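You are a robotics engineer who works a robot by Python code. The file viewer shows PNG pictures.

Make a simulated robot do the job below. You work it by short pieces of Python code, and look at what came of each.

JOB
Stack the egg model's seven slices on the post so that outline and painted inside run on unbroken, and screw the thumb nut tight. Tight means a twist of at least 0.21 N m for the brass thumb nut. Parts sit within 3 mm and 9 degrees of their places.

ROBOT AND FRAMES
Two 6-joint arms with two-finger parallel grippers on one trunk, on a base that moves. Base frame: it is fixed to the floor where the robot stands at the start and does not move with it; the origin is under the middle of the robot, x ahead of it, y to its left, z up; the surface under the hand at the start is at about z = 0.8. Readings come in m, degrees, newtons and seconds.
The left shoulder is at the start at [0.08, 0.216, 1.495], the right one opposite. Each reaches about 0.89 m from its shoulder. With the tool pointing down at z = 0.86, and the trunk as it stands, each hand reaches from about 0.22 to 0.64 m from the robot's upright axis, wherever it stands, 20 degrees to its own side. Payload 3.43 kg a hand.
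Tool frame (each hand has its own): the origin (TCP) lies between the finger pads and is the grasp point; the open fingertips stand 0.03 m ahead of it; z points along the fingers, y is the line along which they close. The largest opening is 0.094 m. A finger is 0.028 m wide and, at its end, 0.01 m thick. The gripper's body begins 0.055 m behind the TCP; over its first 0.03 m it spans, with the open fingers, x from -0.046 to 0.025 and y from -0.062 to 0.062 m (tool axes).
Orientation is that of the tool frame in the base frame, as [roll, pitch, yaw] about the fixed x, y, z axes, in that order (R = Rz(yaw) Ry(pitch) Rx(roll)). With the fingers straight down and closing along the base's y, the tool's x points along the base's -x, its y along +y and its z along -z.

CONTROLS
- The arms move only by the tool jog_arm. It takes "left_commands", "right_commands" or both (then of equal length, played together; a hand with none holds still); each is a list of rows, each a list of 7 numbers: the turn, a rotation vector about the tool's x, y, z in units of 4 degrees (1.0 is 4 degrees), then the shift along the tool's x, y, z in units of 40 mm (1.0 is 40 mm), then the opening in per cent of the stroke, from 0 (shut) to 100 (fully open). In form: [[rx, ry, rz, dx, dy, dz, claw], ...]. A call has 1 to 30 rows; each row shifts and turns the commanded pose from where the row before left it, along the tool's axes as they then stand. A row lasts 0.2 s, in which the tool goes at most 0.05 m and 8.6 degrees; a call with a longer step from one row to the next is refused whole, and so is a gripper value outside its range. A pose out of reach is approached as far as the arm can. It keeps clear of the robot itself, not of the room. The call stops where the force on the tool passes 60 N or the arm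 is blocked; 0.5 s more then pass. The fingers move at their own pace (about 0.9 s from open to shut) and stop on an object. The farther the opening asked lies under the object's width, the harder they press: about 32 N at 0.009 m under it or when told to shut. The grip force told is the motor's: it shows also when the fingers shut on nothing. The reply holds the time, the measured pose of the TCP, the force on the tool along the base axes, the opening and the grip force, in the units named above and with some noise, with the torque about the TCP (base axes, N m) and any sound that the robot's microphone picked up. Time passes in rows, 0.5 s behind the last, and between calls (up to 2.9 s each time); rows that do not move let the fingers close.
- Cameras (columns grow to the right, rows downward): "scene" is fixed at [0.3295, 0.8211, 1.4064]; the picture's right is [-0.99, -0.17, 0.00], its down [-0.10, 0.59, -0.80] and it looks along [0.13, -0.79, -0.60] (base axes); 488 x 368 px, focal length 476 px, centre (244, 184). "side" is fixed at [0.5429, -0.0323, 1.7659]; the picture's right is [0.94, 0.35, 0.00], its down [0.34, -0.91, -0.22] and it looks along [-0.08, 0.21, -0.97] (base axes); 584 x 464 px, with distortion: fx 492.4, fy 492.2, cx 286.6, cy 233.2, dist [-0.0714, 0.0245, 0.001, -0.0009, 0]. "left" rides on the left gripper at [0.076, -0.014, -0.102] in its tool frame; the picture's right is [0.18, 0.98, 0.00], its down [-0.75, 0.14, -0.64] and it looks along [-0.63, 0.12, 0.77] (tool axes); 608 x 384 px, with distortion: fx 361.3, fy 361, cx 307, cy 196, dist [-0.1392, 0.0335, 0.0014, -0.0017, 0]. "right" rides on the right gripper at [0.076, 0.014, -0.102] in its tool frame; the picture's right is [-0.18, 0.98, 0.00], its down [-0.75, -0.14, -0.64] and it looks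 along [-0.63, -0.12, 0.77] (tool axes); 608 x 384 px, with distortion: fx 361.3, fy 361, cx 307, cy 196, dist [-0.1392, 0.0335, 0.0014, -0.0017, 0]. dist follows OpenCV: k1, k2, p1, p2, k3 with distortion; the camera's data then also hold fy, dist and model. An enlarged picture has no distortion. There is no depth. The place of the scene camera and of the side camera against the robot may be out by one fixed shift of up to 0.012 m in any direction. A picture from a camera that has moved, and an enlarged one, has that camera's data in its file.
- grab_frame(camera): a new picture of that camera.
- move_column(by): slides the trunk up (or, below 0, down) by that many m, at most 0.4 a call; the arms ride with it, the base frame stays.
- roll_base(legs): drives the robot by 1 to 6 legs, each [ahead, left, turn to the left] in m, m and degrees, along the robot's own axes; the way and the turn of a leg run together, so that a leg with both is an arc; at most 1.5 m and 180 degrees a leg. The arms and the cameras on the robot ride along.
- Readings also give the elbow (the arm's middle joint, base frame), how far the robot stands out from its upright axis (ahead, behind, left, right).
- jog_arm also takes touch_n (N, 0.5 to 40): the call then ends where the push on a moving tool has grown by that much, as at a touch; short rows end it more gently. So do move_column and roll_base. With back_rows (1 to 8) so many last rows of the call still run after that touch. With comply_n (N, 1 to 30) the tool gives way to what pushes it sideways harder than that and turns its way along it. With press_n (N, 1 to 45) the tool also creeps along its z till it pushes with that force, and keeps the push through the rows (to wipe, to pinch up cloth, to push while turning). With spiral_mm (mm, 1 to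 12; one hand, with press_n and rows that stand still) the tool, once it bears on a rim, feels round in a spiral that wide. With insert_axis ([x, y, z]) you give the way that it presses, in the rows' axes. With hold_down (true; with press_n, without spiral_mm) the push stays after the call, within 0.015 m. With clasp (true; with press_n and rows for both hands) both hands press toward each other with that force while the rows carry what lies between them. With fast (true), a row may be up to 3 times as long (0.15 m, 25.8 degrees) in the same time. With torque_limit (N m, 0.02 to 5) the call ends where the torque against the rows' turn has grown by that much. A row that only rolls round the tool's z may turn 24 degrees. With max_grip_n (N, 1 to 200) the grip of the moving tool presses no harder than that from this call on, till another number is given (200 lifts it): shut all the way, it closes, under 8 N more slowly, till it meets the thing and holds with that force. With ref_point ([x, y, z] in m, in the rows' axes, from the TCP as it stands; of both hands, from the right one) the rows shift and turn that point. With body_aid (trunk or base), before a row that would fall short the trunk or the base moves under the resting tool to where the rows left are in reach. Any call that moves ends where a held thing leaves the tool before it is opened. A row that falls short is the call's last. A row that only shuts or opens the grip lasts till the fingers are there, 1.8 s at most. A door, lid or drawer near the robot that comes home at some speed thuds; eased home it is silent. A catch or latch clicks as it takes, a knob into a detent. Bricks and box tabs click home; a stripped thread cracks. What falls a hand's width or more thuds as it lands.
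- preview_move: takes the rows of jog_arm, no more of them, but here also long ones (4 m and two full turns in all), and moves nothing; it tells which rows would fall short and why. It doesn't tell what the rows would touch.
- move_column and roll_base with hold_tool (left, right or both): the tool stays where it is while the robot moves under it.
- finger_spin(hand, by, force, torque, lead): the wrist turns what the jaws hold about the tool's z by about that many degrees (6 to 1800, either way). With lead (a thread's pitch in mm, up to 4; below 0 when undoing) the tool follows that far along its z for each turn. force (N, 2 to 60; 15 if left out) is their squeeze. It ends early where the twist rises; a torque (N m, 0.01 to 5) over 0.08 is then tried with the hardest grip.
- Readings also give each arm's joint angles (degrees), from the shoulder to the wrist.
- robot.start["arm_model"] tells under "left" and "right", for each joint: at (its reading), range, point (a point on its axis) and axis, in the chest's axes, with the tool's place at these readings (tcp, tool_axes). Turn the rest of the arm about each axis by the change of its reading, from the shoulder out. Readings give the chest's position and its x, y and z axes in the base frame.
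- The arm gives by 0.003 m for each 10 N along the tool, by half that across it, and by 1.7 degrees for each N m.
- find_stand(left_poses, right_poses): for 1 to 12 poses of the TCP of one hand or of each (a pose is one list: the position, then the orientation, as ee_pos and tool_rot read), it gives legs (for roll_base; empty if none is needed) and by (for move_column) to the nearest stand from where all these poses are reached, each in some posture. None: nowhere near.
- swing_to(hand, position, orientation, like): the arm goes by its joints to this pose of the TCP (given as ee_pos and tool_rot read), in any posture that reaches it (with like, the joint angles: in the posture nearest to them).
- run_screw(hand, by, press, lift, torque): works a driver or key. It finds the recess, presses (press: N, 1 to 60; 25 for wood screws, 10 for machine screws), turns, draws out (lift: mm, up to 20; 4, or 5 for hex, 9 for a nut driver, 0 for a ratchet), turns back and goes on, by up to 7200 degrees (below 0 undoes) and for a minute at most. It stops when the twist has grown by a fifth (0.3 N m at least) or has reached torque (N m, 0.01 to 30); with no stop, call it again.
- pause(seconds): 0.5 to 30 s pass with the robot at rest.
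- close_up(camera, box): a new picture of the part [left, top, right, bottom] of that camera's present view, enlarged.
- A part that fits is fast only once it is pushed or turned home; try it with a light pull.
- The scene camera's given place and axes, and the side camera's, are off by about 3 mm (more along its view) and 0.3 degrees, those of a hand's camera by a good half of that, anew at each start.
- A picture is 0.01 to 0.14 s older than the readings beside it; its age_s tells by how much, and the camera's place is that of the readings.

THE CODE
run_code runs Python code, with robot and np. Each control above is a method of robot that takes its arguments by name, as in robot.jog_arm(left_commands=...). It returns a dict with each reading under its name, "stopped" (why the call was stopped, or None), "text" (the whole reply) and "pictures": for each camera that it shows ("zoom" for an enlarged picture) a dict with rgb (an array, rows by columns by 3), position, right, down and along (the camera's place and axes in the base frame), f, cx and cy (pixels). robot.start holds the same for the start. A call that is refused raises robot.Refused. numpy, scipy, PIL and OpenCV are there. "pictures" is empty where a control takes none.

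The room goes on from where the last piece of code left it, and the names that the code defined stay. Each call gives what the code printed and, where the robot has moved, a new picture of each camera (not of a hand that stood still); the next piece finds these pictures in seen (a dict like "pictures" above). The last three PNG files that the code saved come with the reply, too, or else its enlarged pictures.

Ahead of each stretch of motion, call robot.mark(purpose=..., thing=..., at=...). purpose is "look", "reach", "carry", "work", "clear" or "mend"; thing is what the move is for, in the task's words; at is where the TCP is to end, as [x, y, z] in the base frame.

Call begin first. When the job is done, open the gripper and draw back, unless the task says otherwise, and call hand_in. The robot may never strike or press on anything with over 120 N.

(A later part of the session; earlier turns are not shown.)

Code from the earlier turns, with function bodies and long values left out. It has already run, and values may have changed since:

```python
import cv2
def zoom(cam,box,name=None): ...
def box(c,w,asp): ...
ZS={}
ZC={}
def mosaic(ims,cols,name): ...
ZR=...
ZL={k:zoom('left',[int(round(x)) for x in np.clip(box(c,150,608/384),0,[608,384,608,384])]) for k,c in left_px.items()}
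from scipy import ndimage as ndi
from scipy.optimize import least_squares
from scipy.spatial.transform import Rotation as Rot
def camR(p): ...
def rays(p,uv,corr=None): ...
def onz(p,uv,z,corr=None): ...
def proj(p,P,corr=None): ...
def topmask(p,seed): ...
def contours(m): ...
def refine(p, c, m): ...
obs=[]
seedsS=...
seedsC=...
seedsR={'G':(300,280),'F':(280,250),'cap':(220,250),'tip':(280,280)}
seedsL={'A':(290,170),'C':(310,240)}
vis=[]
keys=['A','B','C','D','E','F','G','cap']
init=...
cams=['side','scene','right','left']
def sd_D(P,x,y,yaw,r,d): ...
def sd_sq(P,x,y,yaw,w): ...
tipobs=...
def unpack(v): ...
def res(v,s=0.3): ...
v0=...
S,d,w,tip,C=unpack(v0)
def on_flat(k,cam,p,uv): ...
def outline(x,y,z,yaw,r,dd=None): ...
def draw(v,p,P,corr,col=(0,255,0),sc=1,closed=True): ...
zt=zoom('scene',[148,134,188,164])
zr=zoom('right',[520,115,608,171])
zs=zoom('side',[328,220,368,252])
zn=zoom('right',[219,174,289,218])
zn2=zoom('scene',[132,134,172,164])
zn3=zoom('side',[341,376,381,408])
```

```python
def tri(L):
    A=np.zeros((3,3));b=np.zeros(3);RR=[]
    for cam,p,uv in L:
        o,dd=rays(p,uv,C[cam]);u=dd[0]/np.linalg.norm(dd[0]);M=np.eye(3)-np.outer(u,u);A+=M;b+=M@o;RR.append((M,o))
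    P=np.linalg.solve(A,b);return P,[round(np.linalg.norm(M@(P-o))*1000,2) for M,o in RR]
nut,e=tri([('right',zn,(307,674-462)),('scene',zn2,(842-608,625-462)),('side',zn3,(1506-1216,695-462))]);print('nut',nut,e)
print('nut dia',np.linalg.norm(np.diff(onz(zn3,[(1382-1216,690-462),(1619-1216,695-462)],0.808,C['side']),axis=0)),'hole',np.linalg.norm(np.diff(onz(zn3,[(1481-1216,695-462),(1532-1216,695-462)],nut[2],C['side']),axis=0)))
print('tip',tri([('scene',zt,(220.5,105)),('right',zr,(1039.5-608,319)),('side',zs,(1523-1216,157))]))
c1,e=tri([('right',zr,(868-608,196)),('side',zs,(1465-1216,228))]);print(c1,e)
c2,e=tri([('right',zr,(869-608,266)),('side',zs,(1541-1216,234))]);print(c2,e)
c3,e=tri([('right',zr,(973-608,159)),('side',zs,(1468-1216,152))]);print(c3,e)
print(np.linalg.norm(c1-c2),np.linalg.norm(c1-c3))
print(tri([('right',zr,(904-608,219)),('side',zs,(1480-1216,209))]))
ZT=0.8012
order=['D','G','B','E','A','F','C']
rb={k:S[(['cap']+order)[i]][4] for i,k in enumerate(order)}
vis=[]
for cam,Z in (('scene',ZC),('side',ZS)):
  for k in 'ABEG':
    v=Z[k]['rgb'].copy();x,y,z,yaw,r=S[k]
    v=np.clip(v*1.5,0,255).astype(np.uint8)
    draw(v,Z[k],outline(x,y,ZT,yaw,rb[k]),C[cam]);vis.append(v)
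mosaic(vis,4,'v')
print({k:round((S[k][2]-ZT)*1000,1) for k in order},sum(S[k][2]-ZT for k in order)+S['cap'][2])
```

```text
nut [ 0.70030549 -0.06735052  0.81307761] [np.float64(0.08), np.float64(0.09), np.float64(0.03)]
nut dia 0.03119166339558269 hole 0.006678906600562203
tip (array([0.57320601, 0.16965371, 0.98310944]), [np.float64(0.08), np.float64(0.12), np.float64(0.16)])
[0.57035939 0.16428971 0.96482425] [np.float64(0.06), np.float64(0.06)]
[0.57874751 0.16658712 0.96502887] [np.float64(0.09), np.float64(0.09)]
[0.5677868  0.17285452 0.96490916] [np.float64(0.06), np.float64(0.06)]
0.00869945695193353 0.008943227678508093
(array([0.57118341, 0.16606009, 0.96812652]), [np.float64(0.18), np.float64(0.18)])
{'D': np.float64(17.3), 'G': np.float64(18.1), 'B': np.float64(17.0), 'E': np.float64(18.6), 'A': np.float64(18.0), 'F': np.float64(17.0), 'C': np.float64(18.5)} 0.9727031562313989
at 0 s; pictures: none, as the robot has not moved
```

View /workdir/runs/start0/v.png

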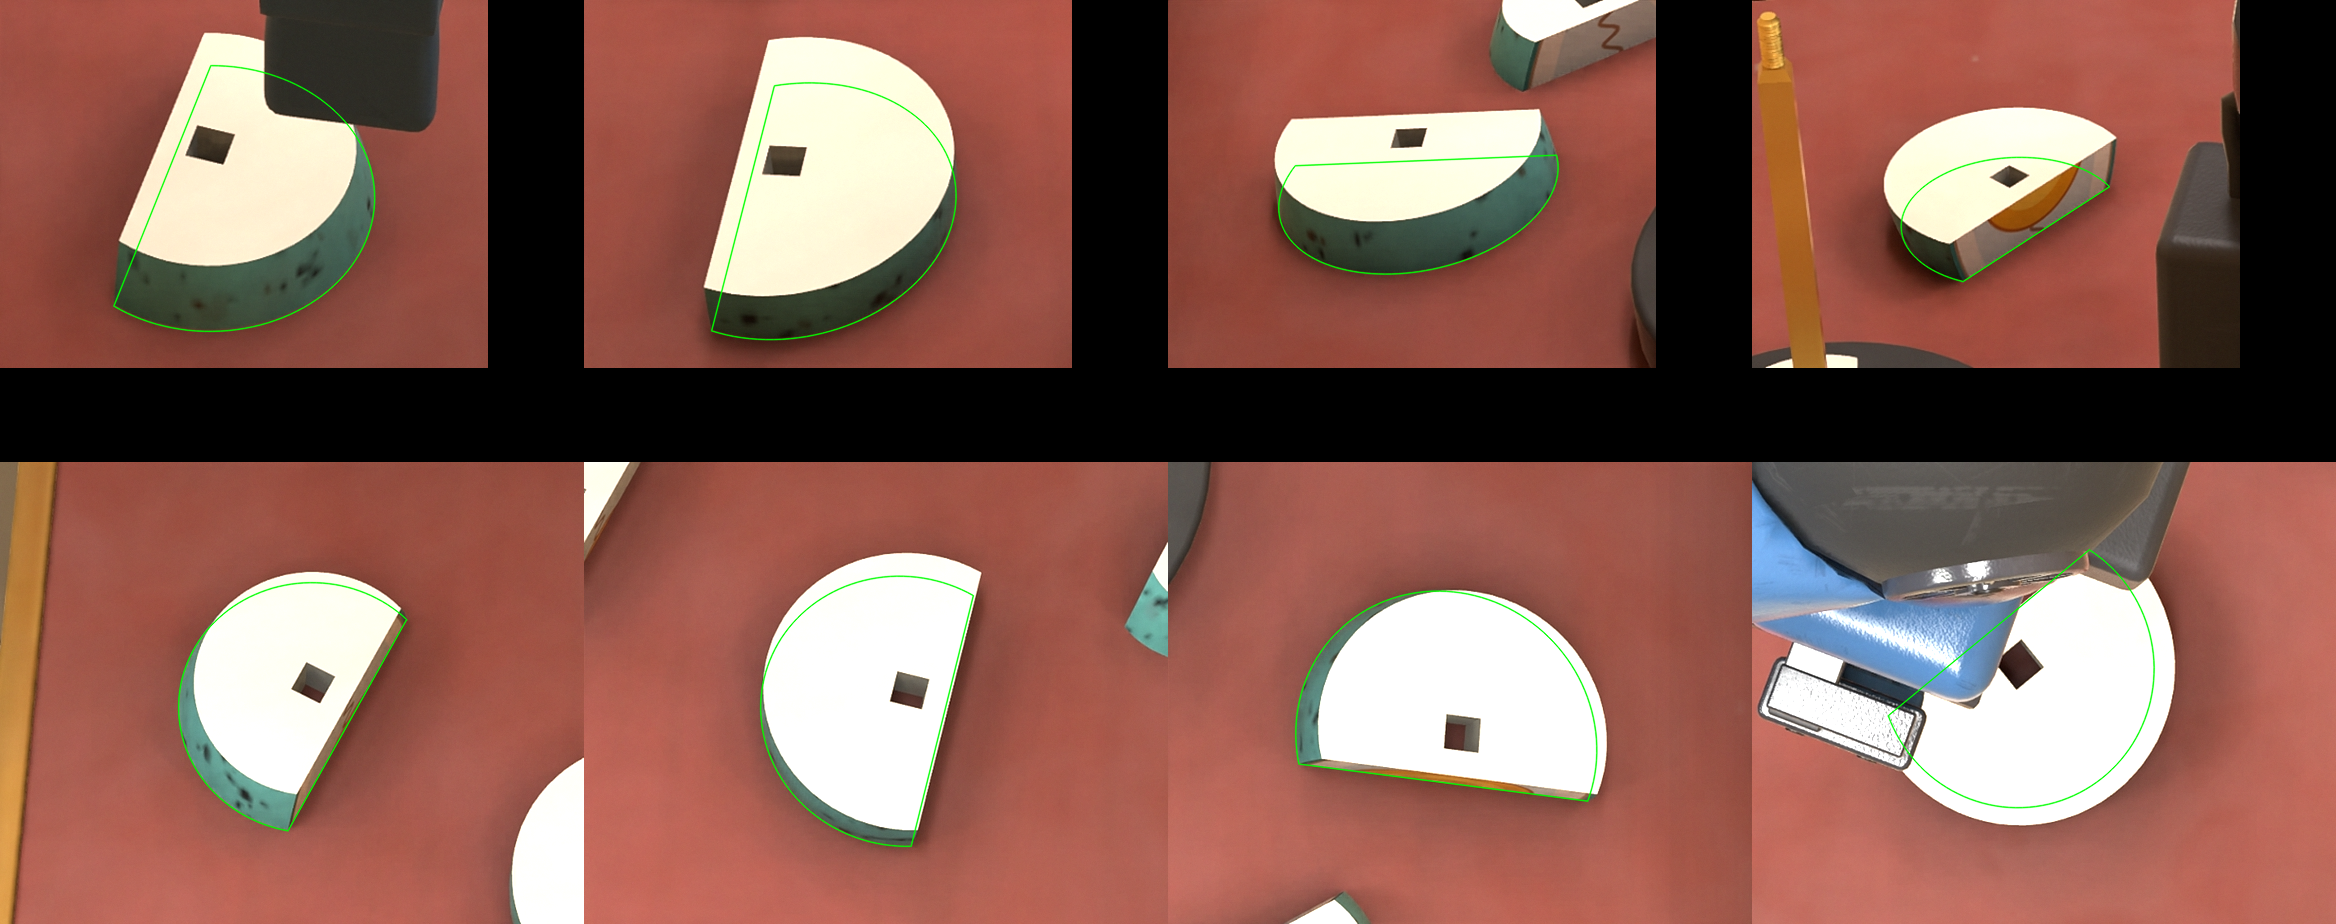

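```python
st=robot.start
def pose(st,h): return np.array(st[h+'_ee_pos'],float),Rot.from_euler('xyz',st[h+'_tool_rot'],degrees=True).as_matrix()
def boxedges(lo,hi):
    import itertools
    V=np.array(list(itertools.product(*zip(lo,hi))));return [(V[i],V[j]) for i in range(8) for j in range(i) if (V[i]!=V[j]).sum()==1]
def overlay_hand(p,cam,st,h):
    v=np.clip((p['rgb']/255.)**0.6*255,0,255).astype(np.uint8);v=cv2.resize(v,None,fx=1.6,fy=1.6,interpolation=cv2.INTER_CUBIC)
    t,R=pose(st,h)
    for a,b in boxedges([-.046,-.062,-.085],[.025,.062,-.055]): draw(v,p,np.array([a,b])@R.T+t,C[cam],sc=1.6)
    for q,col in (([0,0,0],(255,0,0)),([.076,-.014 if h=='left' else .014,-.102],(255,255,0)),([0,0,-.205],(0,255,255)),([0,.047,.03],(255,0,255)),([0,-.047,.03],(255,0,255))):
        u=proj(p,R@np.array(q)+t,C[cam])[0]*1.6;cv2.circle(v,(int(u[0]),int(u[1])),3,col,-1)
    return v
g1=zoom('scene',[180,120,420,310]);g2=zoom('scene',[140,0,300,125]);g3=zoom('side',[205,235,345,350]);g4=zoom('side',[225,0,340,90])
mosaic([overlay_hand(g1,'scene',st,'left'),overlay_hand(g2,'scene',st,'right'),overlay_hand(g3,'side',st,'right'),overlay_hand(g4,'side',st,'left')],2,'g')
```

```text
at 0 s; pictures: g.png
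```

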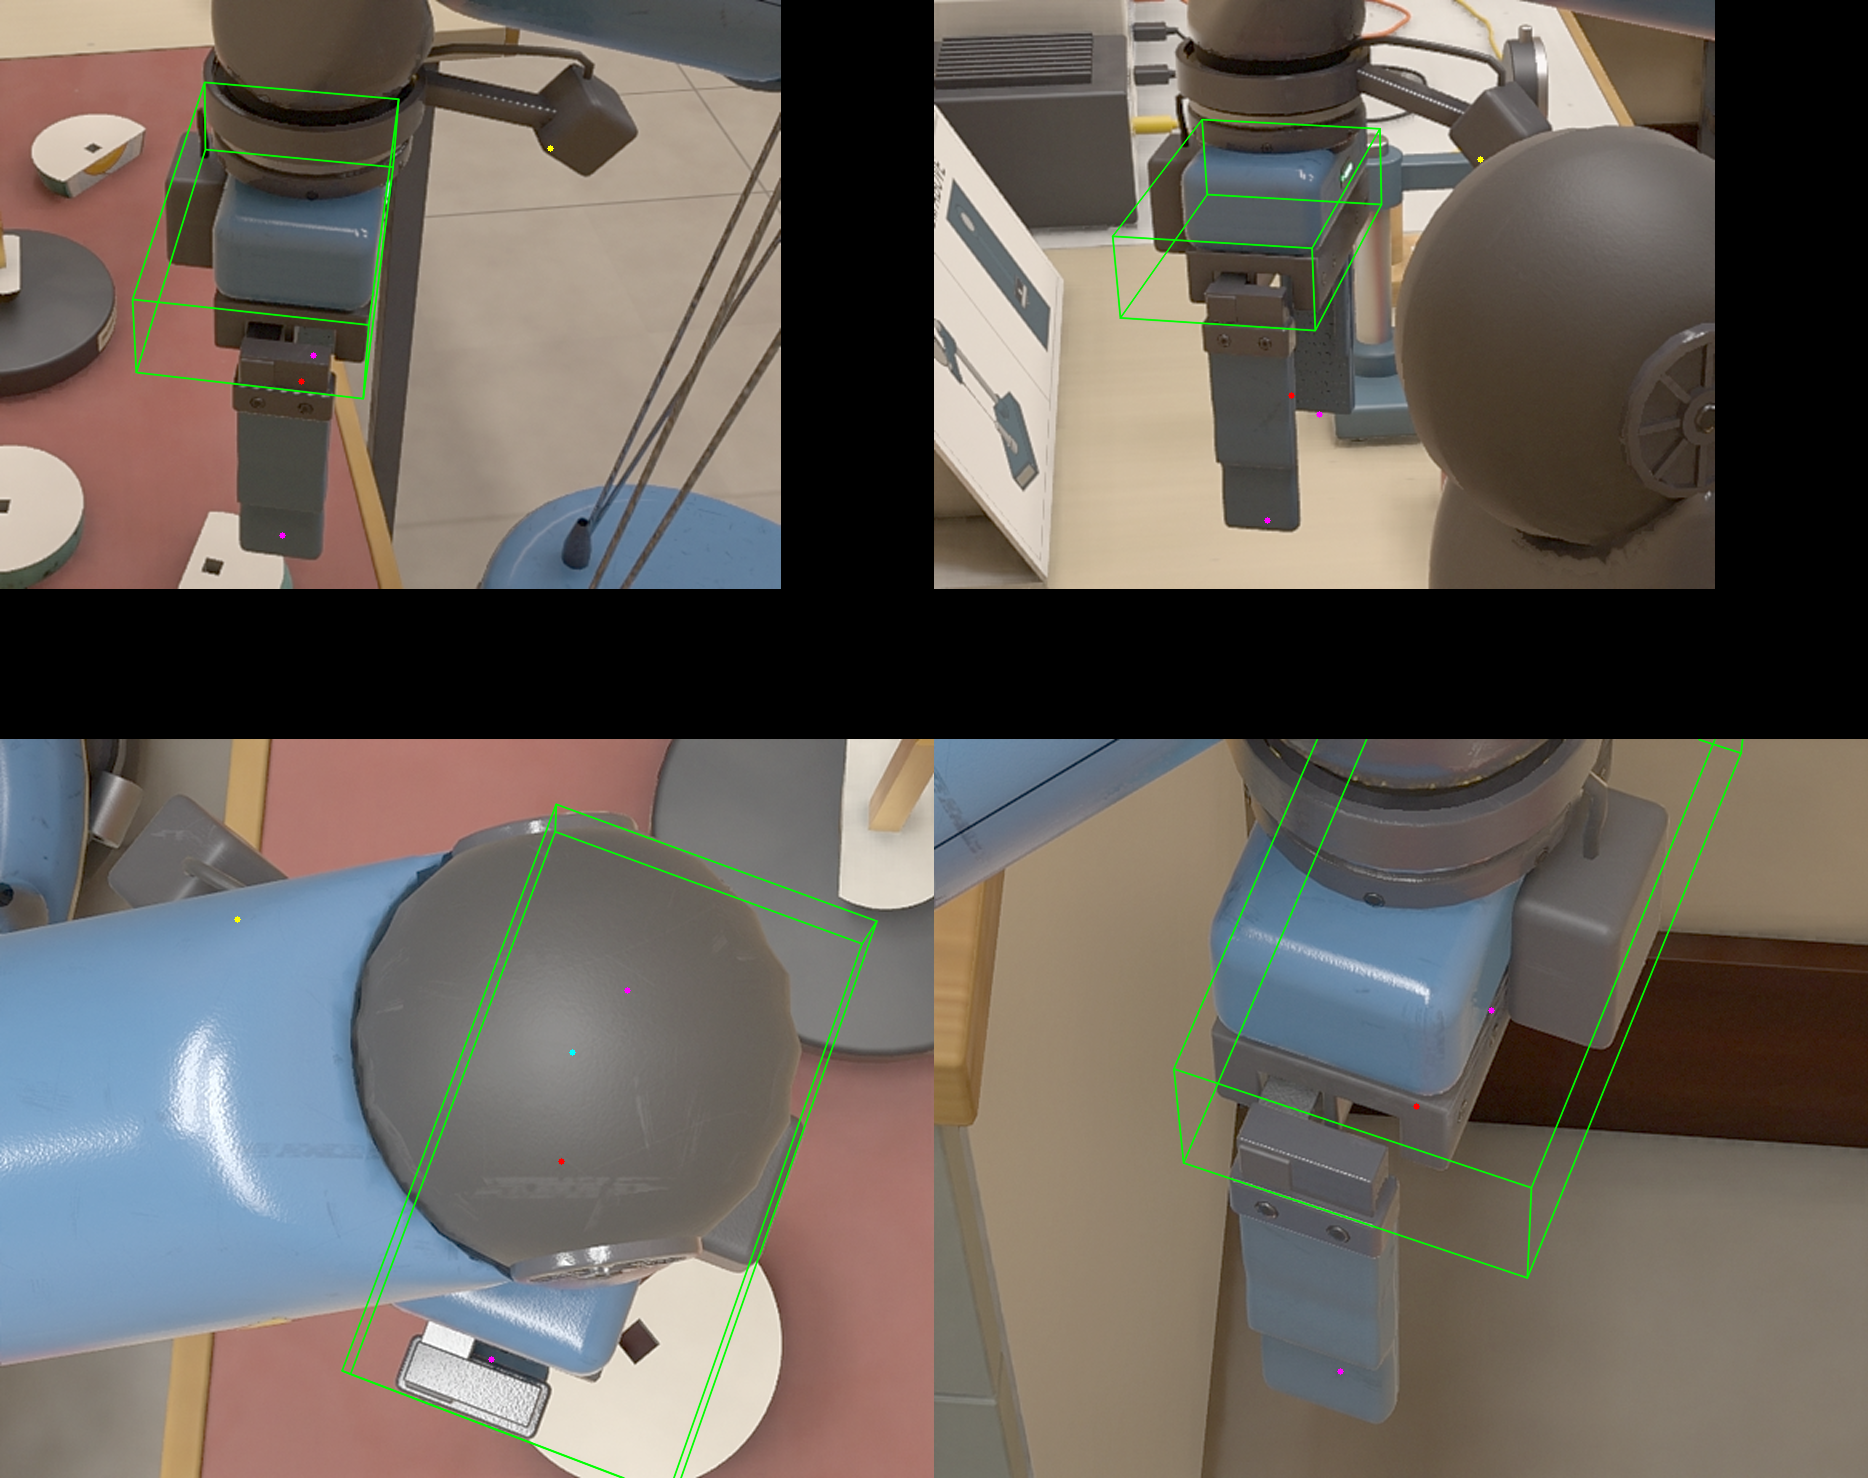

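```python
P0=robot.start['pictures']
print('table edge',onz(P0['side'],[(252,102),(223,408),(456,117),(456,425),(109,400),(104,463)],0.80,C['side']).round(3))
print('base rim z.2',onz(P0['side'],[(215,235),(200,205),(160,192),(180,340),(140,370)],0.2,C['side']).round(3))
print('wheel',onz(P0['side'],[(222,225),(140,380)],0.05,C['side']).round(3))
print('leg foot',onz(P0['side'],[(213,385),(220,397)],0.0,C['side']).round(3),onz(P0['scene'],[(300,275)],0.0,C['scene']).round(3))
print('cabinet foot',onz(P0['side'],[(246,172),(0,148)],0.0,C['side']).round(3))
a=zoom('side',[60,150,300,420],'z1');b=zoom('scene',[260,110,488,368],'z2')
AM=robot.start['arm_model']
def fk(h,q,pts=False):
    m=AM[h];R=np.eye(3);t=np.zeros(3);P=[]
    for i in range(7):
        ax=np.array(m['axis'][i]);p=np.array(m['point'][i]);P.append(R@p+t)
        if np.linalg.norm(ax)<.5: continue
        Ri=Rot.from_rotvec(ax/np.linalg.norm(ax)*np.radians(q[i]-m['at'][i])).as_matrix()
        t=t+R@(p-Ri@p);R=R@Ri
    T=R@np.array(m['tcp'])+t;RR=R@np.array(m['tool_axes']).T
    return (T,RR,P) if pts else (T,RR)
print(fk('left',robot.start['left_joint angles']))
print(fk('left',[0,0,0,0,0,0,0],True)); print(fk('right',[0,0,0,0,0,0,0],True))
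```

```text
table edge [[ 0.296  0.414  0.8  ]
 [ 0.471 -0.184  0.8  ]
 [ 0.716  0.536  0.8  ]
 [ 0.889 -0.063  0.8  ]
 [ 0.265 -0.247  0.8  ]
 [ 0.302 -0.353  0.8  ]]
base rim z.2 [[ 0.203  0.212  0.2  ]
 [ 0.119  0.288  0.2  ]
 [-0.024  0.284  0.2  ]
 [ 0.227 -0.136  0.2  ]
 [ 0.147 -0.264  0.2  ]]
wheel [[ 0.181  0.278  0.05 ]
 [ 0.122 -0.316  0.05 ]]
leg foot [[ 0.353 -0.25   0.   ]
 [ 0.39  -0.278  0.   ]] [[ 0.335 -0.484  0.   ]]
cabinet foot [[ 0.178  0.51   0.   ]
 [-0.762  0.272  0.   ]]
(array([ 0.36569522,  0.42707367, -0.46681656]), array([[-1.00000000e+00, -5.04244256e-20,  2.00000000e-04],
       [ 1.05632337e-20,  1.00000000e+00,  1.00000000e-04],
       [-2.00000000e-04,  1.00000000e-04, -1.00000000e+00]]))
(array([ 0.07978872,  0.21557981, -0.88472944]), array([[-1.00000000e+00,  1.13410179e-16,  2.00000000e-04],
       [ 1.99369268e-16,  1.00000000e+00,  1.00000000e-04],
       [-2.00000000e-04,  1.00000000e-04, -1.00000000e+00]]), [array([0.0797, 0.2155, 0.1021]), array([7.96979355e-02, 2.15514117e-01, 2.00000999e-04]), array([ 0.07973188,  0.21553812, -0.10848748]), array([ 0.11678534,  0.2155458 , -0.36216336]), array([ 0.07980695,  0.21553613, -0.46381108]), array([ 0.07979014,  0.21557012, -0.67972944]), array([ 0.07978872,  0.21557981, -0.74972944])])
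(array([ 0.07969105, -0.21570159, -0.88477118]), array([[-1.00000003e+00, -9.63999943e-05,  1.13271866e-04],
       [-9.64097561e-05,  9.99999984e-01,  1.78694860e-04],
       [-1.13289094e-04,  1.78683932e-04, -1.00000003e+00]]), [array([ 0.0797, -0.2158,  0.1021]), array([ 7.96976086e-02, -2.15789009e-01,  2.00000621e-04]), array([ 0.07976498, -0.21577795, -0.10850113]), array([ 0.11678874, -0.21577422, -0.36220765]), array([ 0.07972206, -0.21571131, -0.46377151]), array([ 0.07973012, -0.21572861, -0.67977118]), array([ 0.07971626, -0.21571221, -0.74977118])])
at 0 s; pictures: z1.png, z2.png
```

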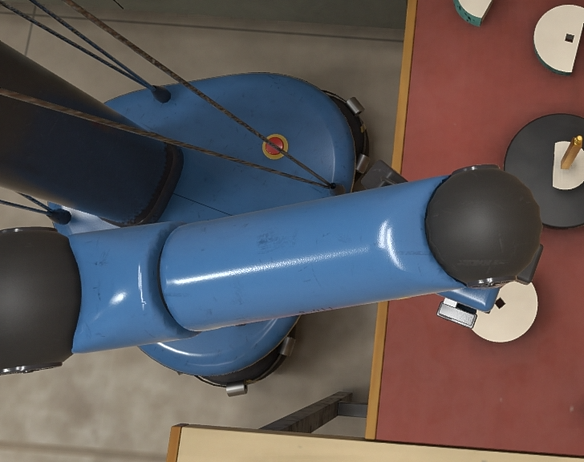

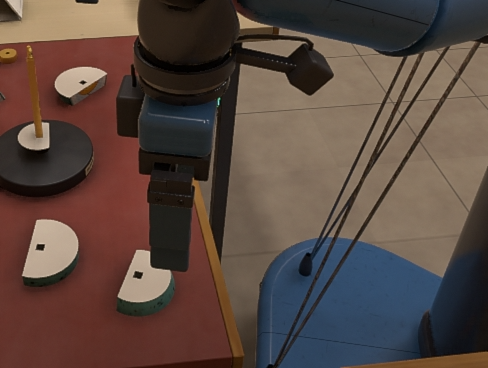

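```python
Rz=lambda a:Rot.from_euler('z',a,degrees=True).as_matrix()
Ry=lambda a:Rot.from_euler('y',a,degrees=True).as_matrix()
Rx=lambda a:Rot.from_euler('x',a,degrees=True).as_matrix()
def toolR(yaw,tilt=0):   # yaw: heading of tool x; tilt>0: wrist leans to -x (camera on top)
    return Rz(yaw)@Ry(-tilt)@Rx(180)
L1=np.hypot(.0371,.3624);L2=np.hypot(.0371,.3176);o1=np.degrees(np.arctan2(.0371,.3624));o2=np.degrees(np.arctan2(.0371,.3176))
R0=np.diag([-1.,1,-1])
def rz(a):
    c,s=np.cos(np.radians(a)),np.sin(np.radians(a));return np.array([[c,-s,0],[s,c,0],[0,0,1]])
def ry(a):
    c,s=np.cos(np.radians(a)),np.sin(np.radians(a));return np.array([[c,0,s],[0,1,0],[-s,0,c]])
def ik(h,T,R,stand,yaw=None):
    bx,by,bh,H=stand;Rb=rz(bh);T=Rb.T@(np.array(T)-[bx,by,H]);R=Rb.T@R
    sg=1 if h=='left' else -1
    W=T-0.205*R[:,2]-[.0797,sg*.2156,0]
    az=np.degrees(np.arctan2(W[1],W[0]));rho=np.hypot(W[0],W[1]);D=np.linalg.norm(W)
    ce=(D*D-L1*L1-L2*L2)/(2*L1*L2);e=np.degrees(np.arccos(np.clip(ce,-1,1)))
    a1=np.degrees(np.arctan2(rho,-W[2])-np.arctan2(L2*np.sin(np.radians(e)),L1+L2*np.cos(np.radians(e))))
    q1=a1-o1;q3=e+o1+o2
    M=(rz(az)@ry(-(q1+q3))).T@R@R0.T   # = Rz(q4)Ry(-q5)Rz(q6)
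    b=np.degrees(np.arccos(np.clip(M[2,2],-1,1)));q4=np.degrees(np.arctan2(M[1,2],M[0,2]));q6=np.degrees(np.arctan2(M[2,1],-M[2,0]))
    if yaw is not None:
        ex=yaw-180-az-bh;q6=ex+(q6-ex+180)%360-180
    return np.array([sg*az,q1,0,q3,sg*q4,-b,sg*q6]),D
for h in('left','right'):
    t,R=pose(robot.start,h);print(ik(h,t,R,(0,0,0,1.4957))[0].round(1),robot.start[h+'_joint angles'])
    q,_=ik(h,[.5,.1,.95],toolR(250,25),(0,0,0,1.4957));T,R=fk(h,q);print(T,Rot.from_matrix(R.T@toolR(250,25)).magnitude())
```

```text
[ 3.640e+01  2.200e+00  0.000e+00  1.123e+02 -1.000e-01 -1.144e+02
 -3.640e+01] [36.5, 2.3, 0.0, 112.3, 0.0, -114.6, -36.5]
[ 0.49995469  0.09990156 -0.54537026] 0.00020780712559309174
[-2.870e+01  2.550e+01  0.000e+00  7.970e+01 -1.000e-01 -1.052e+02
  2.870e+01] [-28.6, 25.6, 0.0, 79.8, 0.0, -105.4, 28.6]
[ 0.48995536  0.09085495 -0.53737155] 0.0001727765180539059
at 0 s; pictures: none, as the robot has not moved
```

```python
PY=np.degrees(S['cap'][3]);post=np.array([0.5732,0.1697]);TIP=0.9831
TH={k:S[k][2]-ZT for k in order}
zb={};z=S['cap'][2]
for k in order: zb[k]=z;z+=TH[k]
zb['nut']=z
def grasp_pose(k,xy,zbot,yaw_s,side,tilt,clr=0.002):
    # side=+1: tool x at slice yaw+90 (flat on +y finger)
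    yaw=yaw_s+90*side;R=toolR(yaw,tilt)
    r=max(S[k][4],rb[k]) if k!='nut' else d
    n=rz(yaw_s)[:,0];s,c=np.sin(np.radians(abs(tilt))),np.cos(np.radians(tilt))
    # point on the finger centre line at height hc over the slice bottom lies in the plane of the hole
    hc=0.013;back=(hc-clr-0.014*s)/c
    P=np.r_[xy,zbot+hc]+n*(d-r)/2
    return P-R[:,2]*(0.03-back),R,yaw
def margin(h,T,R,stand,yaw):
    q,D=ik(h,T,R,stand,yaw)
    return min((L1+L2-D)/0.002,115-abs(q[5]),172-abs(q[6]),147-q[3])
def options(k,stand,hands=('left','right')):
    out=[]
    tl={'D':[25],'G':[25],'B':[25],'E':[0,15,-15,25,-25]}.get(k,[0])
    for h in hands:
        for side in(1,-1):
            for t in tl:
                for wrap in(-360,0,360):
                    ys=np.degrees(S[k][3])+wrap if k!='nut' else PY+wrap-90*side;xy=S[k][:2] if k!='nut' else nut[:2]
                    if not -20<ys+90*side<400: continue
                    m=[margin(h,*grasp_pose(k,a,b,c,side,t)[:2],stand,c+90*side) for a,b,c in((xy,ZT,ys),(post,TIP+0.012,PY),(post,zb[k],PY))]
                    out.append((round(min(m),1),h,side,t,round(ys+90*side),np.round(m)))
    return sorted(out,key=lambda a:-a[0])
for base in((0,0,0),(0.08,0,0),(0.10,-0.04,0),(0.125,0.036,16),(0.14,-0.02,16),(0.11,0.09,16),(0.11,0,8)):
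    best=max(((min(options(k,(*base,H))[0][0] for k in order+['nut']),H) for H in np.arange(1.25,1.51,0.02)))
    print(base,best)
    for k in order+['nut']: print('   ',k,options(k,(*base,best[1]))[:2])
```

```text
-15.5), np.float64(1.33))
    D [(np.float64(-7.3), 'left', 1, 25, 328, array([32., -7., 13.])), (np.float64(-35.8), 'left', -1, 25, 148, array([-36., -17.,   3.]))]
    G [(np.float64(10.0), 'right', -1, 25, 59, array([32., 10., 13.])), (np.float64(-7.2), 'left', 1, 25, 239, array([18., -7., 11.]))]
    B [(np.float64(-7.1), 'left', 1, 25, 96, array([12., -7.,  8.])), (np.float64(-16.5), 'left', -1, 25, 276, array([  7., -17.,  -2.]))]
    E [(np.float64(-7.1), 'left', 1, 25, 13, array([15., -7.,  5.])), (np.float64(-7.1), 'left', -1, -25, 193, array([24., -7.,  5.]))]
    A [(np.float64(-13.9), 'right', 1, 0, 82, array([-14.,   7.,  11.])), (np.float64(-13.9), 'right', -1, 0, 262, array([-14.,   7.,  11.]))]
    F [(np.float64(-15.1), 'left', 1, 0, 228, array([-15., -15.,  -7.])), (np.float64(-15.1), 'left', -1, 0, 48, array([-15., -15.,  -7.]))]
    C [(np.float64(-15.5), 'left', 1, 0, 262, array([ 21., -16., -10.])), (np.float64(-15.5), 'left', -1, 0, 82, array([ 21., -16., -10.]))]
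    nut [(np.float64(-8.8), 'right', 1, 0, 196, array([-9.,  4.,  6.])), (np.float64(-8.8), 'right', -1, 0, 196, array([-9.,  4.,  6.]))]
(0.08, 0, 0) (np.float64(-7.6), np.float64(1.4300000000000002))
    D [(np.float64(0.5), 'left', 1, 25, 328, array([35.,  1., 24.])), (np.float64(-24.9), 'left', -1, 25, 148, array([-25., -12.,  11.]))]
    G [(np.float64(14.8), 'right', -1, 25, 59, array([35., 15., 21.])), (np.float64(0.6), 'left', 1, 25, 239, array([27.,  1., 21.]))]
    B [(np.float64(0.6), 'left', 1, 25, 96, array([25.,  1., 18.])), (np.float64(-11.6), 'right', 1, 25, 96, array([-10.,   8., -12.]))]
    E [(np.float64(0.6), 'left', 1, 25, 13, array([19.,  1., 15.])), (np.float64(0.6), 'left', -1, -25, 193, array([28.,  1., 15.]))]
    A [(np.float64(-7.3), 'left', 1, 0, 82, array([24., -7.,  5.])), (np.float64(-7.3), 'left', -1, 0, 262, array([24., -7.,  5.]))]
    F [(np.float64(-7.4), 'left', 1, 0, 228, array([-5., -7.,  2.])), (np.float64(-7.4), 'left', -1, 0, 48, array([-5., -7.,  2.]))]
    C [(np.float64(-7.6), 'left', 1, 0, 262, array([31., -8., -1.])), (np.float64(-7.6), 'left', -1, 0, 82, array([31., -8., -1.]))]
    nut [(np.float64(0.1), 'right', 1, 0, 196, array([ 0.,  7., 10.])), (np.float64(0.1), 'right', -1, 0, 196, array([ 0.,  7., 10.]))]
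(0.1, -0.04, 0) (np.float64(-5.6), np.float64(1.4500000000000002))
    D [(np.float64(0.5), 'left', 1, 25, 328, array([30.,  1., 24.])), (np.float64(-23.3), 'left', -1, 25, 148, array([-23., -10.,  14.]))]
    G [(np.float64(12.5), 'right', -1, 25, 59, array([30., 20., 13.])), (np.float64(0.6), 'left', 1, 25, 239, array([27.,  1., 21.]))]
    B [(np.float64(0.6), 'left', 1, 25, 96, array([31.,  1., 18.])), (np.float64(-9.5), 'left', -1, 25, 276, array([ 19., -10.,   8.]))]
    E [(np.float64(0.6), 'left', 1, 25, 13, array([14.,  1., 15.])), (np.float64(0.6), 'left', -1, -25, 193, array([31.,  1., 15.]))]
    A [(np.float64(-5.3), 'left', 1, 0, 82, array([27., -5.,  8.])), (np.float64(-5.3), 'left', -1, 0, 262, array([27., -5.,  8.]))]
    F [(np.float64(-5.4), 'left', 1, 0, 228, array([ 1., -5.,  5.])), (np.float64(-5.4), 'left', -1, 0, 48, array([ 1., -5.,  5.]))]
    C [(np.float64(-5.6), 'left', 1, 0, 262, array([26., -6.,  1.])), (np.float64(-5.6), 'left', -1, 0, 82, array([26., -6.,  1.]))]
    nut [(np.float64(-3.0), 'right', 1, 0, 196, array([-3., 12., 16.])), (np.float64(-3.0), 'right', -1, 0, 196, array([-3., 12., 16.]))]
(0.125, 0.036, 16) (np.float64(0.6), np.float64(1.4700000000000002))
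    D [(np.float64(10.1), 'left', 1, 25, 328, array([18., 10., 34.])), (np.float64(-28.9), 'right', 1, 25, 328, array([-29.,  -5.,  17.]))]
    G [(np.float64(10.8), 'right', -1, 25, 59, array([44., 11., 32.])), (np.float64(1.5), 'left', 1, 25, 239, array([ 2., 10., 31.]))]
    B [(np.float64(10.2), 'left', 1, 25, 96, array([29., 10., 28.])), (np.float64(-5.1), 'right', 1, 25, 96, array([21., -5., 14.]))]
    E [(np.float64(4.3), 'left', 1, 25, 13, array([ 4., 10., 25.])), (np.float64(4.3), 'left', -1, -25, 193, array([ 4., 10., 25.]))]
    A [(np.float64(1.5), 'right', -1, 0, 262, array([ 5.,  1., 14.])), (np.float64(1.1), 'left', 1, 0, 82, array([31.,  1., 14.]))]
    F [(np.float64(1.3), 'right', 1, 0, 228, array([16.,  1., 11.])), (np.float64(1.3), 'right', -1, 0, 48, array([16.,  1., 11.]))]
    C [(np.float64(0.7), 'left', 1, 0, 262, array([19.,  1.,  8.])), (np.float64(0.7), 'left', -1, 0, 82, array([19.,  1.,  8.]))]
    nut [(np.float64(0.6), 'right', 1, 0, 196, array([31.,  1.,  4.])), (np.float64(0.6), 'right', -1, 0, 196, array([31.,  1.,  4.]))]
(0.14, -0.02, 16) (np.float64(2.6), np.float64(1.4900000000000002))
    D [(np.float64(9.6), 'left', 1, 25, 328, array([12., 10., 34.])), (np.float64(-43.4), 'left', -1, 25, 148, array([-43.,  -3.,  23.]))]
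    G [(np.float64(17.8), 'right', -1, 25, 59, array([32., 18., 39.])), (np.float64(6.6), 'left', 1, 25, 239, array([ 7., 10., 31.]))]
    B [(np.float64(9.7), 'left', 1, 25, 96, array([36., 10., 28.])), (np.float64(0.0), 'right', 1, 25, 96, array([0., 1., 6.]))]
    E [(np.float64(7.2), 'left', 1, 25, 13, array([ 7., 10., 25.])), (np.float64(7.2), 'left', -1, -25, 193, array([ 7., 10., 25.]))]
    A [(np.float64(2.9), 'left', 1, 0, 82, array([34.,  3., 16.])), (np.float64(2.9), 'left', -1, 0, 262, array([34.,  3., 16.]))]
    F [(np.float64(4.4), 'right', 1, 0, 228, array([ 4.,  7., 17.])), (np.float64(4.4), 'right', -1, 0, 48, array([ 4.,  7., 17.]))]
    C [(np.float64(2.6), 'left', 1, 0, 262, array([10.,  3., 10.])), (np.float64(2.6), 'left', -1, 0, 82, array([10.,  3., 10.]))]
    nut [(np.float64(6.3), 'right', 1, 0, 196, array([25.,  6., 10.])), (np.float64(6.3), 'right', -1, 0, 196, array([25.,  6., 10.]))]
(0.11, 0.09, 16) (np.float64(-1.0), np.float64(1.4900000000000002))
    D [(np.float64(7.6), 'left', 1, 25, 328, array([ 8., 17., 39.])), (np.float64(-22.1), 'right', 1, 25, 328, array([-22.,  -3.,  23.]))]
    G [(np.float64(10.3), 'right', -1, 25, 59, array([49., 10., 31.])), (np.float64(-3.0), 'right', 1, 25, 239, array([20., -3., 19.]))]
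    B [(np.float64(17.0), 'left', 1, 25, 96, array([31., 17., 35.])), (np.float64(-0.1), 'left', -1, 25, 276, array([34., -0.,  9.]))]
    E [(np.float64(-1.0), 'right', 1, 15, 373, array([10., -1., 15.])), (np.float64(-1.0), 'right', -1, -15, 193, array([10., -1., 15.]))]
    A [(np.float64(6.6), 'left', 1, 0, 82, array([34.,  7., 20.])), (np.float64(6.6), 'left', -1, 0, 262, array([34.,  7., 20.]))]
    F [(np.float64(2.9), 'right', 1, 0, 228, array([11.,  3., 13.])), (np.float64(2.9), 'right', -1, 0, 48, array([11.,  3., 13.]))]
    C [(np.float64(6.2), 'left', 1, 0, 262, array([11.,  6., 13.])), (np.float64(6.2), 'left', -1, 0, 82, array([11.,  6., 13.]))]
    nut [(np.float64(2.3), 'right', 1, 0, 196, array([21.,  2.,  6.])), (np.float64(2.3), 'right', -1, 0, 196, array([21.,  2.,  6.]))]
(0.11, 0, 8) (np.float64(-4.2), np.float64(1.4500000000000002))
    D [(np.float64(4.1), 'left', 1, 25, 328, array([28.,  4., 27.])), (np.float64(-30.8), 'left', -1, 25, 148, array([-31., -10.,  14.]))]
    G [(np.float64(13.1), 'right', -1, 25, 59, array([35., 13., 34.])), (np.float64(4.2), 'left', 1, 25, 239, array([19.,  4., 25.]))]
    B [(np.float64(4.2), 'left', 1, 25, 96, array([28.,  4., 22.])), (np.float64(0.5), 'right', 1, 25, 96, array([3., 1., 4.]))]
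    E [(np.float64(4.2), 'left', 1, 25, 13, array([21.,  4., 19.])), (np.float64(4.2), 'left', -1, -25, 193, array([21.,  4., 19.]))]
    A [(np.float64(-3.8), 'left', 1, 0, 82, array([27., -4.,  9.])), (np.float64(-3.8), 'left', -1, 0, 262, array([27., -4.,  9.]))]
    F [(np.float64(-1.7), 'right', 1, 0, 228, array([-2.,  4., 14.])), (np.float64(-1.7), 'right', -1, 0, 48, array([-2.,  4., 14.]))]
    C [(np.float64(-4.2), 'left', 1, 0, 262, array([26., -4.,  3.])), (np.float64(-4.2), 'left', -1, 0, 82, array([26., -4.,  3.]))]
    nut [(np.float64(3.3), 'right', 1, 0, 196, array([18.,  3.,  7.])), (np.float64(3.3), 'right', -1, 0, 196, array([18.,  3.,  7.]))]
at 0 s; pictures: none, as the robot has not moved
```

```python
for z in list(ZR.values())[:3]+list(ZL.values())[:2]: print(z['position'],z['along'])
for i in range(3):
    r=robot.grab_frame(camera='right');print(r['text'][:300],r['pictures']['right']['position'])
Tf=rz(16.2)[:2,:2]
# bench leg: vertical line seen in both fixed cameras
def vline(cam,p,uv):
    o,dd=rays(p,uv,C[cam]);u=dd[0,:2]/np.linalg.norm(dd[0,:2]);n=np.array([-u[1],u[0]]);return n,n@o[:2]
n1,c1_=vline('side',a,(300,416));n2,c2_=vline('scene',b,(224,170))
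leg=np.linalg.solve([n1,n2],[c1_,c2_]);print('leg',leg,leg@Tf)
print('cab top',onz(P0['side'],[(228,46),(100,30)],0.9,C['side'])[:,:2]@Tf,'foot',onz(P0['side'],[(246,172),(0,148)],0.0,C['side'])[:,:2]@Tf)
print('handles',[ (onz(P0['side'],uv,zz,C['side'])[:,:2]@Tf).round(3) for uv,zz in(((120,103),.72),((135,127),.52),((145,144),.3))])
print('edge',onz(a,[(407,10),(366,430)],0.8,C['side'])[:,:2]@Tf)
print('wheel',onz(a,[(370,165),(362,100),(295,345),(240,394)],0.08,C['side']).round(3))
print('wall',onz(P0['side'],[(458,117),(458,425)],0.80,C['side'])[:,:2]@Tf)
for k in order+['cap']: print(k,S[k][:2]@Tf)
print(nut[:2]@Tf)
def eul(R): return list(Rot.from_matrix(R).as_euler('xyz',degrees=True))
def PS(k,side,t): 
    return [list(T)+eul(R) for T,R,_ in (grasp_pose(k,S[k][:2],ZT,np.degrees(S[k][3]),side,t),grasp_pose(k,post,TIP+.008,PY,side,t))]
try:
    r=robot.find_stand(left_poses=PS('D',1,25)+PS('E',-1,-25)+PS('A',1,0)+PS('C',1,0),right_poses=PS('G',-1,25)+PS('F',1,0));print(r['text'])
except Exception as e: print(e)
```

```text
[0.4484 0.0415 1.1308] [ 0.6297 -0.1187 -0.7678]
[0.4484 0.0415 1.1308] [ 0.6297 -0.1187 -0.7678]
[0.4484 0.0415 1.1308] [ 0.6297 -0.1187 -0.7678]
[0.2898 0.4126 1.1295] [ 0.6305  0.1187 -0.767 ]
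[0.2898 0.4126 1.1295] [ 0.6305  0.1187 -0.767 ]
taken [0.4484 0.0415 1.1308]
taken [0.4484 0.0415 1.1308]
taken [0.4484 0.0415 1.1308]
leg [ 0.33821842 -0.24552432] [ 0.25628991 -0.33013538]
cab top [[0.35251796 0.38182767]
 [0.09011519 0.40288041]] foot [[ 0.31287534  0.44030106]
 [-0.65631213  0.4739867 ]]
handles [array([[0.084, 0.334]]), array([[0.055, 0.364]]), array([[0.015, 0.405]])]
edge [[ 0.39905546  0.19397747]
 [ 0.39884149 -0.2998919 ]]
wheel [[ 0.224  0.203  0.08 ]
 [ 0.156  0.327  0.08 ]
 [ 0.221 -0.184  0.08 ]
 [ 0.157 -0.307  0.08 ]]
wall [[ 0.84189125  0.31511323]
 [ 0.84025769 -0.30885125]]
D [0.72865479 0.0691114 ]
G [ 0.53609337 -0.15291426]
B [0.59906567 0.16535309]
E [ 0.73798081 -0.06898042]
A [0.49429361 0.21810273]
F [ 0.68817957 -0.14091103]
C [0.68490009 0.21469886]
cap [0.59771717 0.00306838]
[ 0.65370875 -0.26005528]
legs: None
by: None
at 0 s; pictures: scene, side
```

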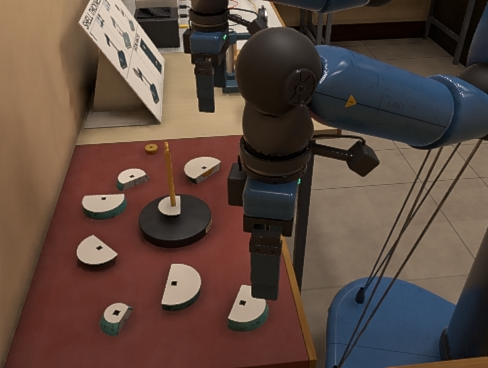

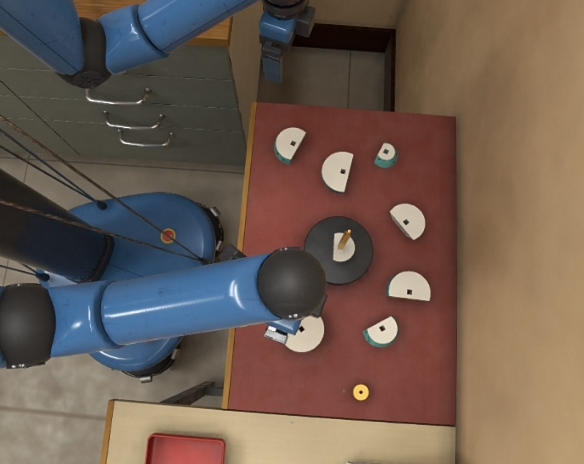

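```python
def grasp_pose(k,xy,zbot,yaw_s,side,tilt,clr=0.002):
    yaw=yaw_s+90*side;R=toolR(yaw,tilt)
    r=max(S[k][4],rb[k]) if k!='nut' else d
    n=rz(yaw_s)[:,0];P=np.r_[xy,zbot+clr]+n*(d-r)/2
    if tilt==0: return P-R[:,2]*0.03,R,yaw
    sg=np.sign(tilt)   # low finger corner 6 mm beside the plane of the hole
    return P-sg*0.006*rz(yaw)[:,0]-R@np.array([-sg*0.014,0,0.03]),R,yaw
def GP(k,xy,zbot,yaw_s,side,tilt,clr=0.002):
    T,R,yaw=grasp_pose(k,xy,zbot,yaw_s,side,tilt,clr);return np.r_[T,yaw,tilt,0.]
def Rof(w): return rz(w[3])@ry(-w[4])@Rx(180+w[5])
def wof(T,R,near):
    e=Rot.from_matrix(R@Rx(180)).as_euler('xyz',degrees=True)
    return np.r_[T,near+(e[2]-near+180)%360-180,-e[1],e[0]]
from scipy.interpolate import BSpline
def path(ctrl,vmax=0.04,wmax=8.0,n=None,ease=2):
    c=np.array(ctrl,float);k=min(3,len(c)-1);m=len(c)-k
    sp=BSpline(np.r_[np.zeros(k),np.linspace(0,1,m+1),np.ones(k)],c,k);W=sp(np.linspace(0,1,301))
    Rs=Rot.from_matrix([Rof(w) for w in W])
    ds=np.maximum(np.linalg.norm(np.diff(W[:,:3],axis=0),axis=1)/vmax,np.degrees((Rs[:-1].inv()*Rs[1:]).magnitude())/wmax)+1e-9
    s=np.r_[0,np.cumsum(ds)]
    prof=lambda n:np.minimum(1,np.minimum(np.arange(1,n+1)/(ease+1),np.arange(n,0,-1)/(ease+2)))
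    if n is None:
        n=1
        while prof(n).sum()<s[-1]: n+=1
    u=np.r_[0,np.cumsum(prof(n))];u=u/u[-1]*s[-1]
    return np.array([np.interp(u,s,W[:,j]) for j in range(6)]).T
def rows(W,gap):
    g=np.broadcast_to(gap,(len(W)-1,));out=[]
    for a,b,gg in zip(W[:-1],W[1:],g):
        Ra=Rof(a);out.append([*map(float,np.degrees(Rot.from_matrix(Ra.T@Rof(b)).as_rotvec())/4),*map(float,Ra.T@(b[:3]-a[:3])/0.04),float(np.clip(gg/0.094*100,0,100))])
    return out
def sdbox(P,lo,hi):
    lo=np.array(lo);hi=np.array(hi);q=abs(P-(lo+hi)/2)-(hi-lo)/2
    return np.linalg.norm(np.maximum(q,0),axis=1)+np.minimum(q.max(1),0)
def sdcap(P,a,b,r):
    a=np.array(a);b=np.array(b);t=np.clip((P-a)@(b-a)/((b-a)@(b-a)),0,1);return np.linalg.norm(P-a-t[:,None]*(b-a),axis=1)-r
def armpts(h,w,stand):
    q,D=ik(h,w[:3],Rof(w),stand,w[3]);P=fk(h,q,True)[2];return [rz(stand[2])@p+[stand[0],stand[1],stand[3]] for p in P]
def hand_boxes(gap): return [([-.014,gap/2,-.06],[.014,gap/2+.014,.03]),([-.014,-gap/2-.014,-.06],[.014,-gap/2,.03]),([-.046,-.062,-.12],[.025,.062,-.055]),([.066,-.035,-.135],[.108,.035,-.09])]
def sdarm(P,h,w,gap,stand):
    R=Rof(w);Q=(P-w[:3])@R;A=armpts(h,w,stand)
    return np.min([sdbox(Q,*b_) for b_ in hand_boxes(gap)]+[sdcap(Q,[0,0,-.13],[0,0,-.205],.043),sdcap(P,A[3],A[5],.045),sdcap(P,A[4],A[5],.045),sdcap(P,A[1],A[3],.06)],axis=0)
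import itertools
def handpts(w,gap): return np.array([v for lo,hi in hand_boxes(gap) for v in itertools.product(*zip(lo,hi))])@Rof(w).T+w[:3]
placed=[]
def check(h,W,gap,stand,held=None,skip=(),other=None):
    postP=np.c_[np.tile(post,(30,1)),np.linspace(.82,TIP,30)]
    O=np.vstack([outline(*S[k][:4],max(S[k][4],rb[k]))[::4] for k in order if k not in placed and k not in skip and k!=held]+[outline(*post,.822,0,.07,.07)[::3]])
    r=[]
    for i,w in enumerate(W):
        hp=handpts(w,gap);cp=sdarm(postP,h,w,gap,stand).min()-.005
        ch=9
        if held:
            c=w[:3]+Rof(w)@held_off[held];rr=max(S[held][4],rb[held]) if held!='nut' else .016
            ch=max(np.linalg.norm(c[:2]-post)-rr-(.045 if c[2]<zb[held] else .006),c[2]-TIP)
        oo=9
        if other is not None:
            oh='left' if h=='right' else 'right';ow=other[i] if np.ndim(other)==2 else other;A=armpts(h,w,stand)
            oo=min(sdarm(hp,oh,ow,.08,stand).min(),sdarm(np.linspace(A[3],A[5],8),oh,ow,.08,stand).min()-.045)
        r.append([margin(h,w[:3],Rof(w),stand,w[3])/1000,cp,sdarm(O,h,w,gap,stand).min(),.84-(hp[:,:2]@Tf)[:,0].max(),ch,oo])
    r=np.array(r)*1000
    print(h,len(W)-1,'rows; min',dict(zip(['joint','post','things','wall','held','other'],r.min(0).round(1).tolist())),'at',r.argmin(0))
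stand0=(0,0,0,1.4957);stand1=(.1123,.0795,16,1.4957)
plan={'D':('left',1,30,0),'G':('right',-1,30,0),'B':('left',1,25,0),'E':('right',-1,0,0),'A':('left',-1,0,360),'F':('right',1,0,0),'C':('left',1,0,0)}
def pickW(k): h,side,t,wr=plan[k];return GP(k,S[k][:2],ZT,np.degrees(S[k][3])+wr,side,t)
def postW(k,z): h,side,t,wr=plan[k];return GP(k,post,z,PY,side,t)
width=lambda k:max(S[k][4],rb[k])+d
up=lambda w,z:w+[0,0,z,0,0,0]
for k in order:
    print(k,[round(margin(plan[k][0],w[:3],Rof(w),stand1,w[3]),1) for w in(pickW(k),postW(k,TIP+.008),postW(k,zb[k]))]);check(plan[k][0],[pickW(k)],width(k)+.02,stand1,skip=order[:order.index(k)+1]);check(plan[k][0],[postW(k,zb[k])],width(k),stand1,skip=order[:order.index(k)+1])
cmd={h:wof(*pose(robot.start,h),180) for h in('left','right')}
preL=up(pickW('D'),.07);preR=up(pickW('G'),.07)
WL=path([cmd['left'],up(preL,.09),preL]);WR=path([cmd['right'],up(preR,.07),preR],n=len(WL)-1)
check('left',WL,.08,stand0,other=WR);check('right',WR,.08,stand0)
print(robot.preview_move(left_commands=rows(WL,.074),right_commands=rows(WR,.078))['text'])
```

```text
D [np.float64(7.4), np.float64(20.2), np.float64(37.6)]
left 0 rows; min {'joint': 7.4, 'post': 87.5, 'things': 38.6, 'wall': 49.2, 'held': 9000.0, 'other': 9000.0} at [0 0 0 0 0 0]
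left 0 rows; min {'joint': 37.6, 'post': 6.6, 'things': 33.8, 'wall': 167.0, 'held': 9000.0, 'other': 9000.0} at [0 0 0 0 0 0]
G [np.float64(53.7), np.float64(14.3), np.float64(34.0)]
right 0 rows; min {'joint': 53.7, 'post': 118.4, 'things': 68.9, 'wall': 240.7, 'held': 9000.0, 'other': 9000.0} at [0 0 0 0 0 0]
right 0 rows; min {'joint': 34.0, 'post': 7.0, 'things': 47.7, 'wall': 165.1, 'held': 9000.0, 'other': 9000.0} at [0 0 0 0 0 0]
B [np.float64(31.8), np.float64(18.1), np.float64(35.8)]
left 0 rows; min {'joint': 31.8, 'post': 39.3, 'things': 31.7, 'wall': 196.3, 'held': 9000.0, 'other': 9000.0} at [0 0 0 0 0 0]
left 0 rows; min {'joint': 35.8, 'post': 1.8, 'things': 65.2, 'wall': 164.6, 'held': 9000.0, 'other': 9000.0} at [0 0 0 0 0 0]
E [np.float64(-12.9), np.float64(5.1), np.float64(20.9)]
right 0 rows; min {'joint': -12.9, 'post': 33.5, 'things': 15.1, 'wall': 51.9, 'held': 9000.0, 'other': 9000.0} at [0 0 0 0 0 0]
right 0 rows; min {'joint': 20.9, 'post': -0.5, 'things': 81.5, 'wall': 164.8, 'held': 9000.0, 'other': 9000.0} at [0 0 0 0 0 0]
A [np.float64(35.5), np.float64(7.8), np.float64(20.3)]
left 0 rows; min {'joint': 35.5, 'post': 162.3, 'things': 132.1, 'wall': 283.3, 'held': 9000.0, 'other': 9000.0} at [0 0 0 0 0 0]
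left 0 rows; min {'joint': 20.3, 'post': 7.0, 'things': 100.2, 'wall': 166.1, 'held': 9000.0, 'other': 9000.0} at [0 0 0 0 0 0]
F [np.float64(8.4), np.float64(4.9), np.float64(14.2)]
right 0 rows; min {'joint': 8.4, 'post': 114.6, 'things': 64.0, 'wall': 74.2, 'held': 9000.0, 'other': 9000.0} at [0 0 0 0 0 0]
right 0 rows; min {'joint': 14.2, 'post': 7.0, 'things': 118.7, 'wall': 168.5, 'held': 9000.0, 'other': 9000.0} at [0 0 0 0 0 0]
C [np.float64(8.9), np.float64(7.4), np.float64(13.7)]
left 0 rows; min {'joint': 8.9, 'post': 115.8, 'things': 113.2, 'wall': 72.3, 'held': 9000.0, 'other': 9000.0} at [0 0 0 0 0 0]
left 0 rows; min {'joint': 13.7, 'post': 7.0, 'things': 136.7, 'wall': 172.0, 'held': 9000.0, 'other': 9000.0} at [0 0 0 0 0 0]
left 22 rows; min {'joint': -1.7, 'post': 84.9, 'things': 57.0, 'wall': 49.2, 'held': 9000.0, 'other': 174.1} at [ 5 18 22 22  0 10]
right 22 rows; min {'joint': 9.4, 'post': 91.9, 'things': 55.6, 'wall': 231.5, 'held': 9000.0, 'other': 9000.0} at [ 3  0 22  8  0  0]
left hand would fall short: row 4, 6, 8 (row 4: joint 5 at its end (1 is at the shoulder); short by 0.018 m and 8.0 degrees; another posture of the arm reaches the last pose; with body_aid the robot looks for a place from which the rows are in reach)
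at 0 s; pictures: scene, side
```

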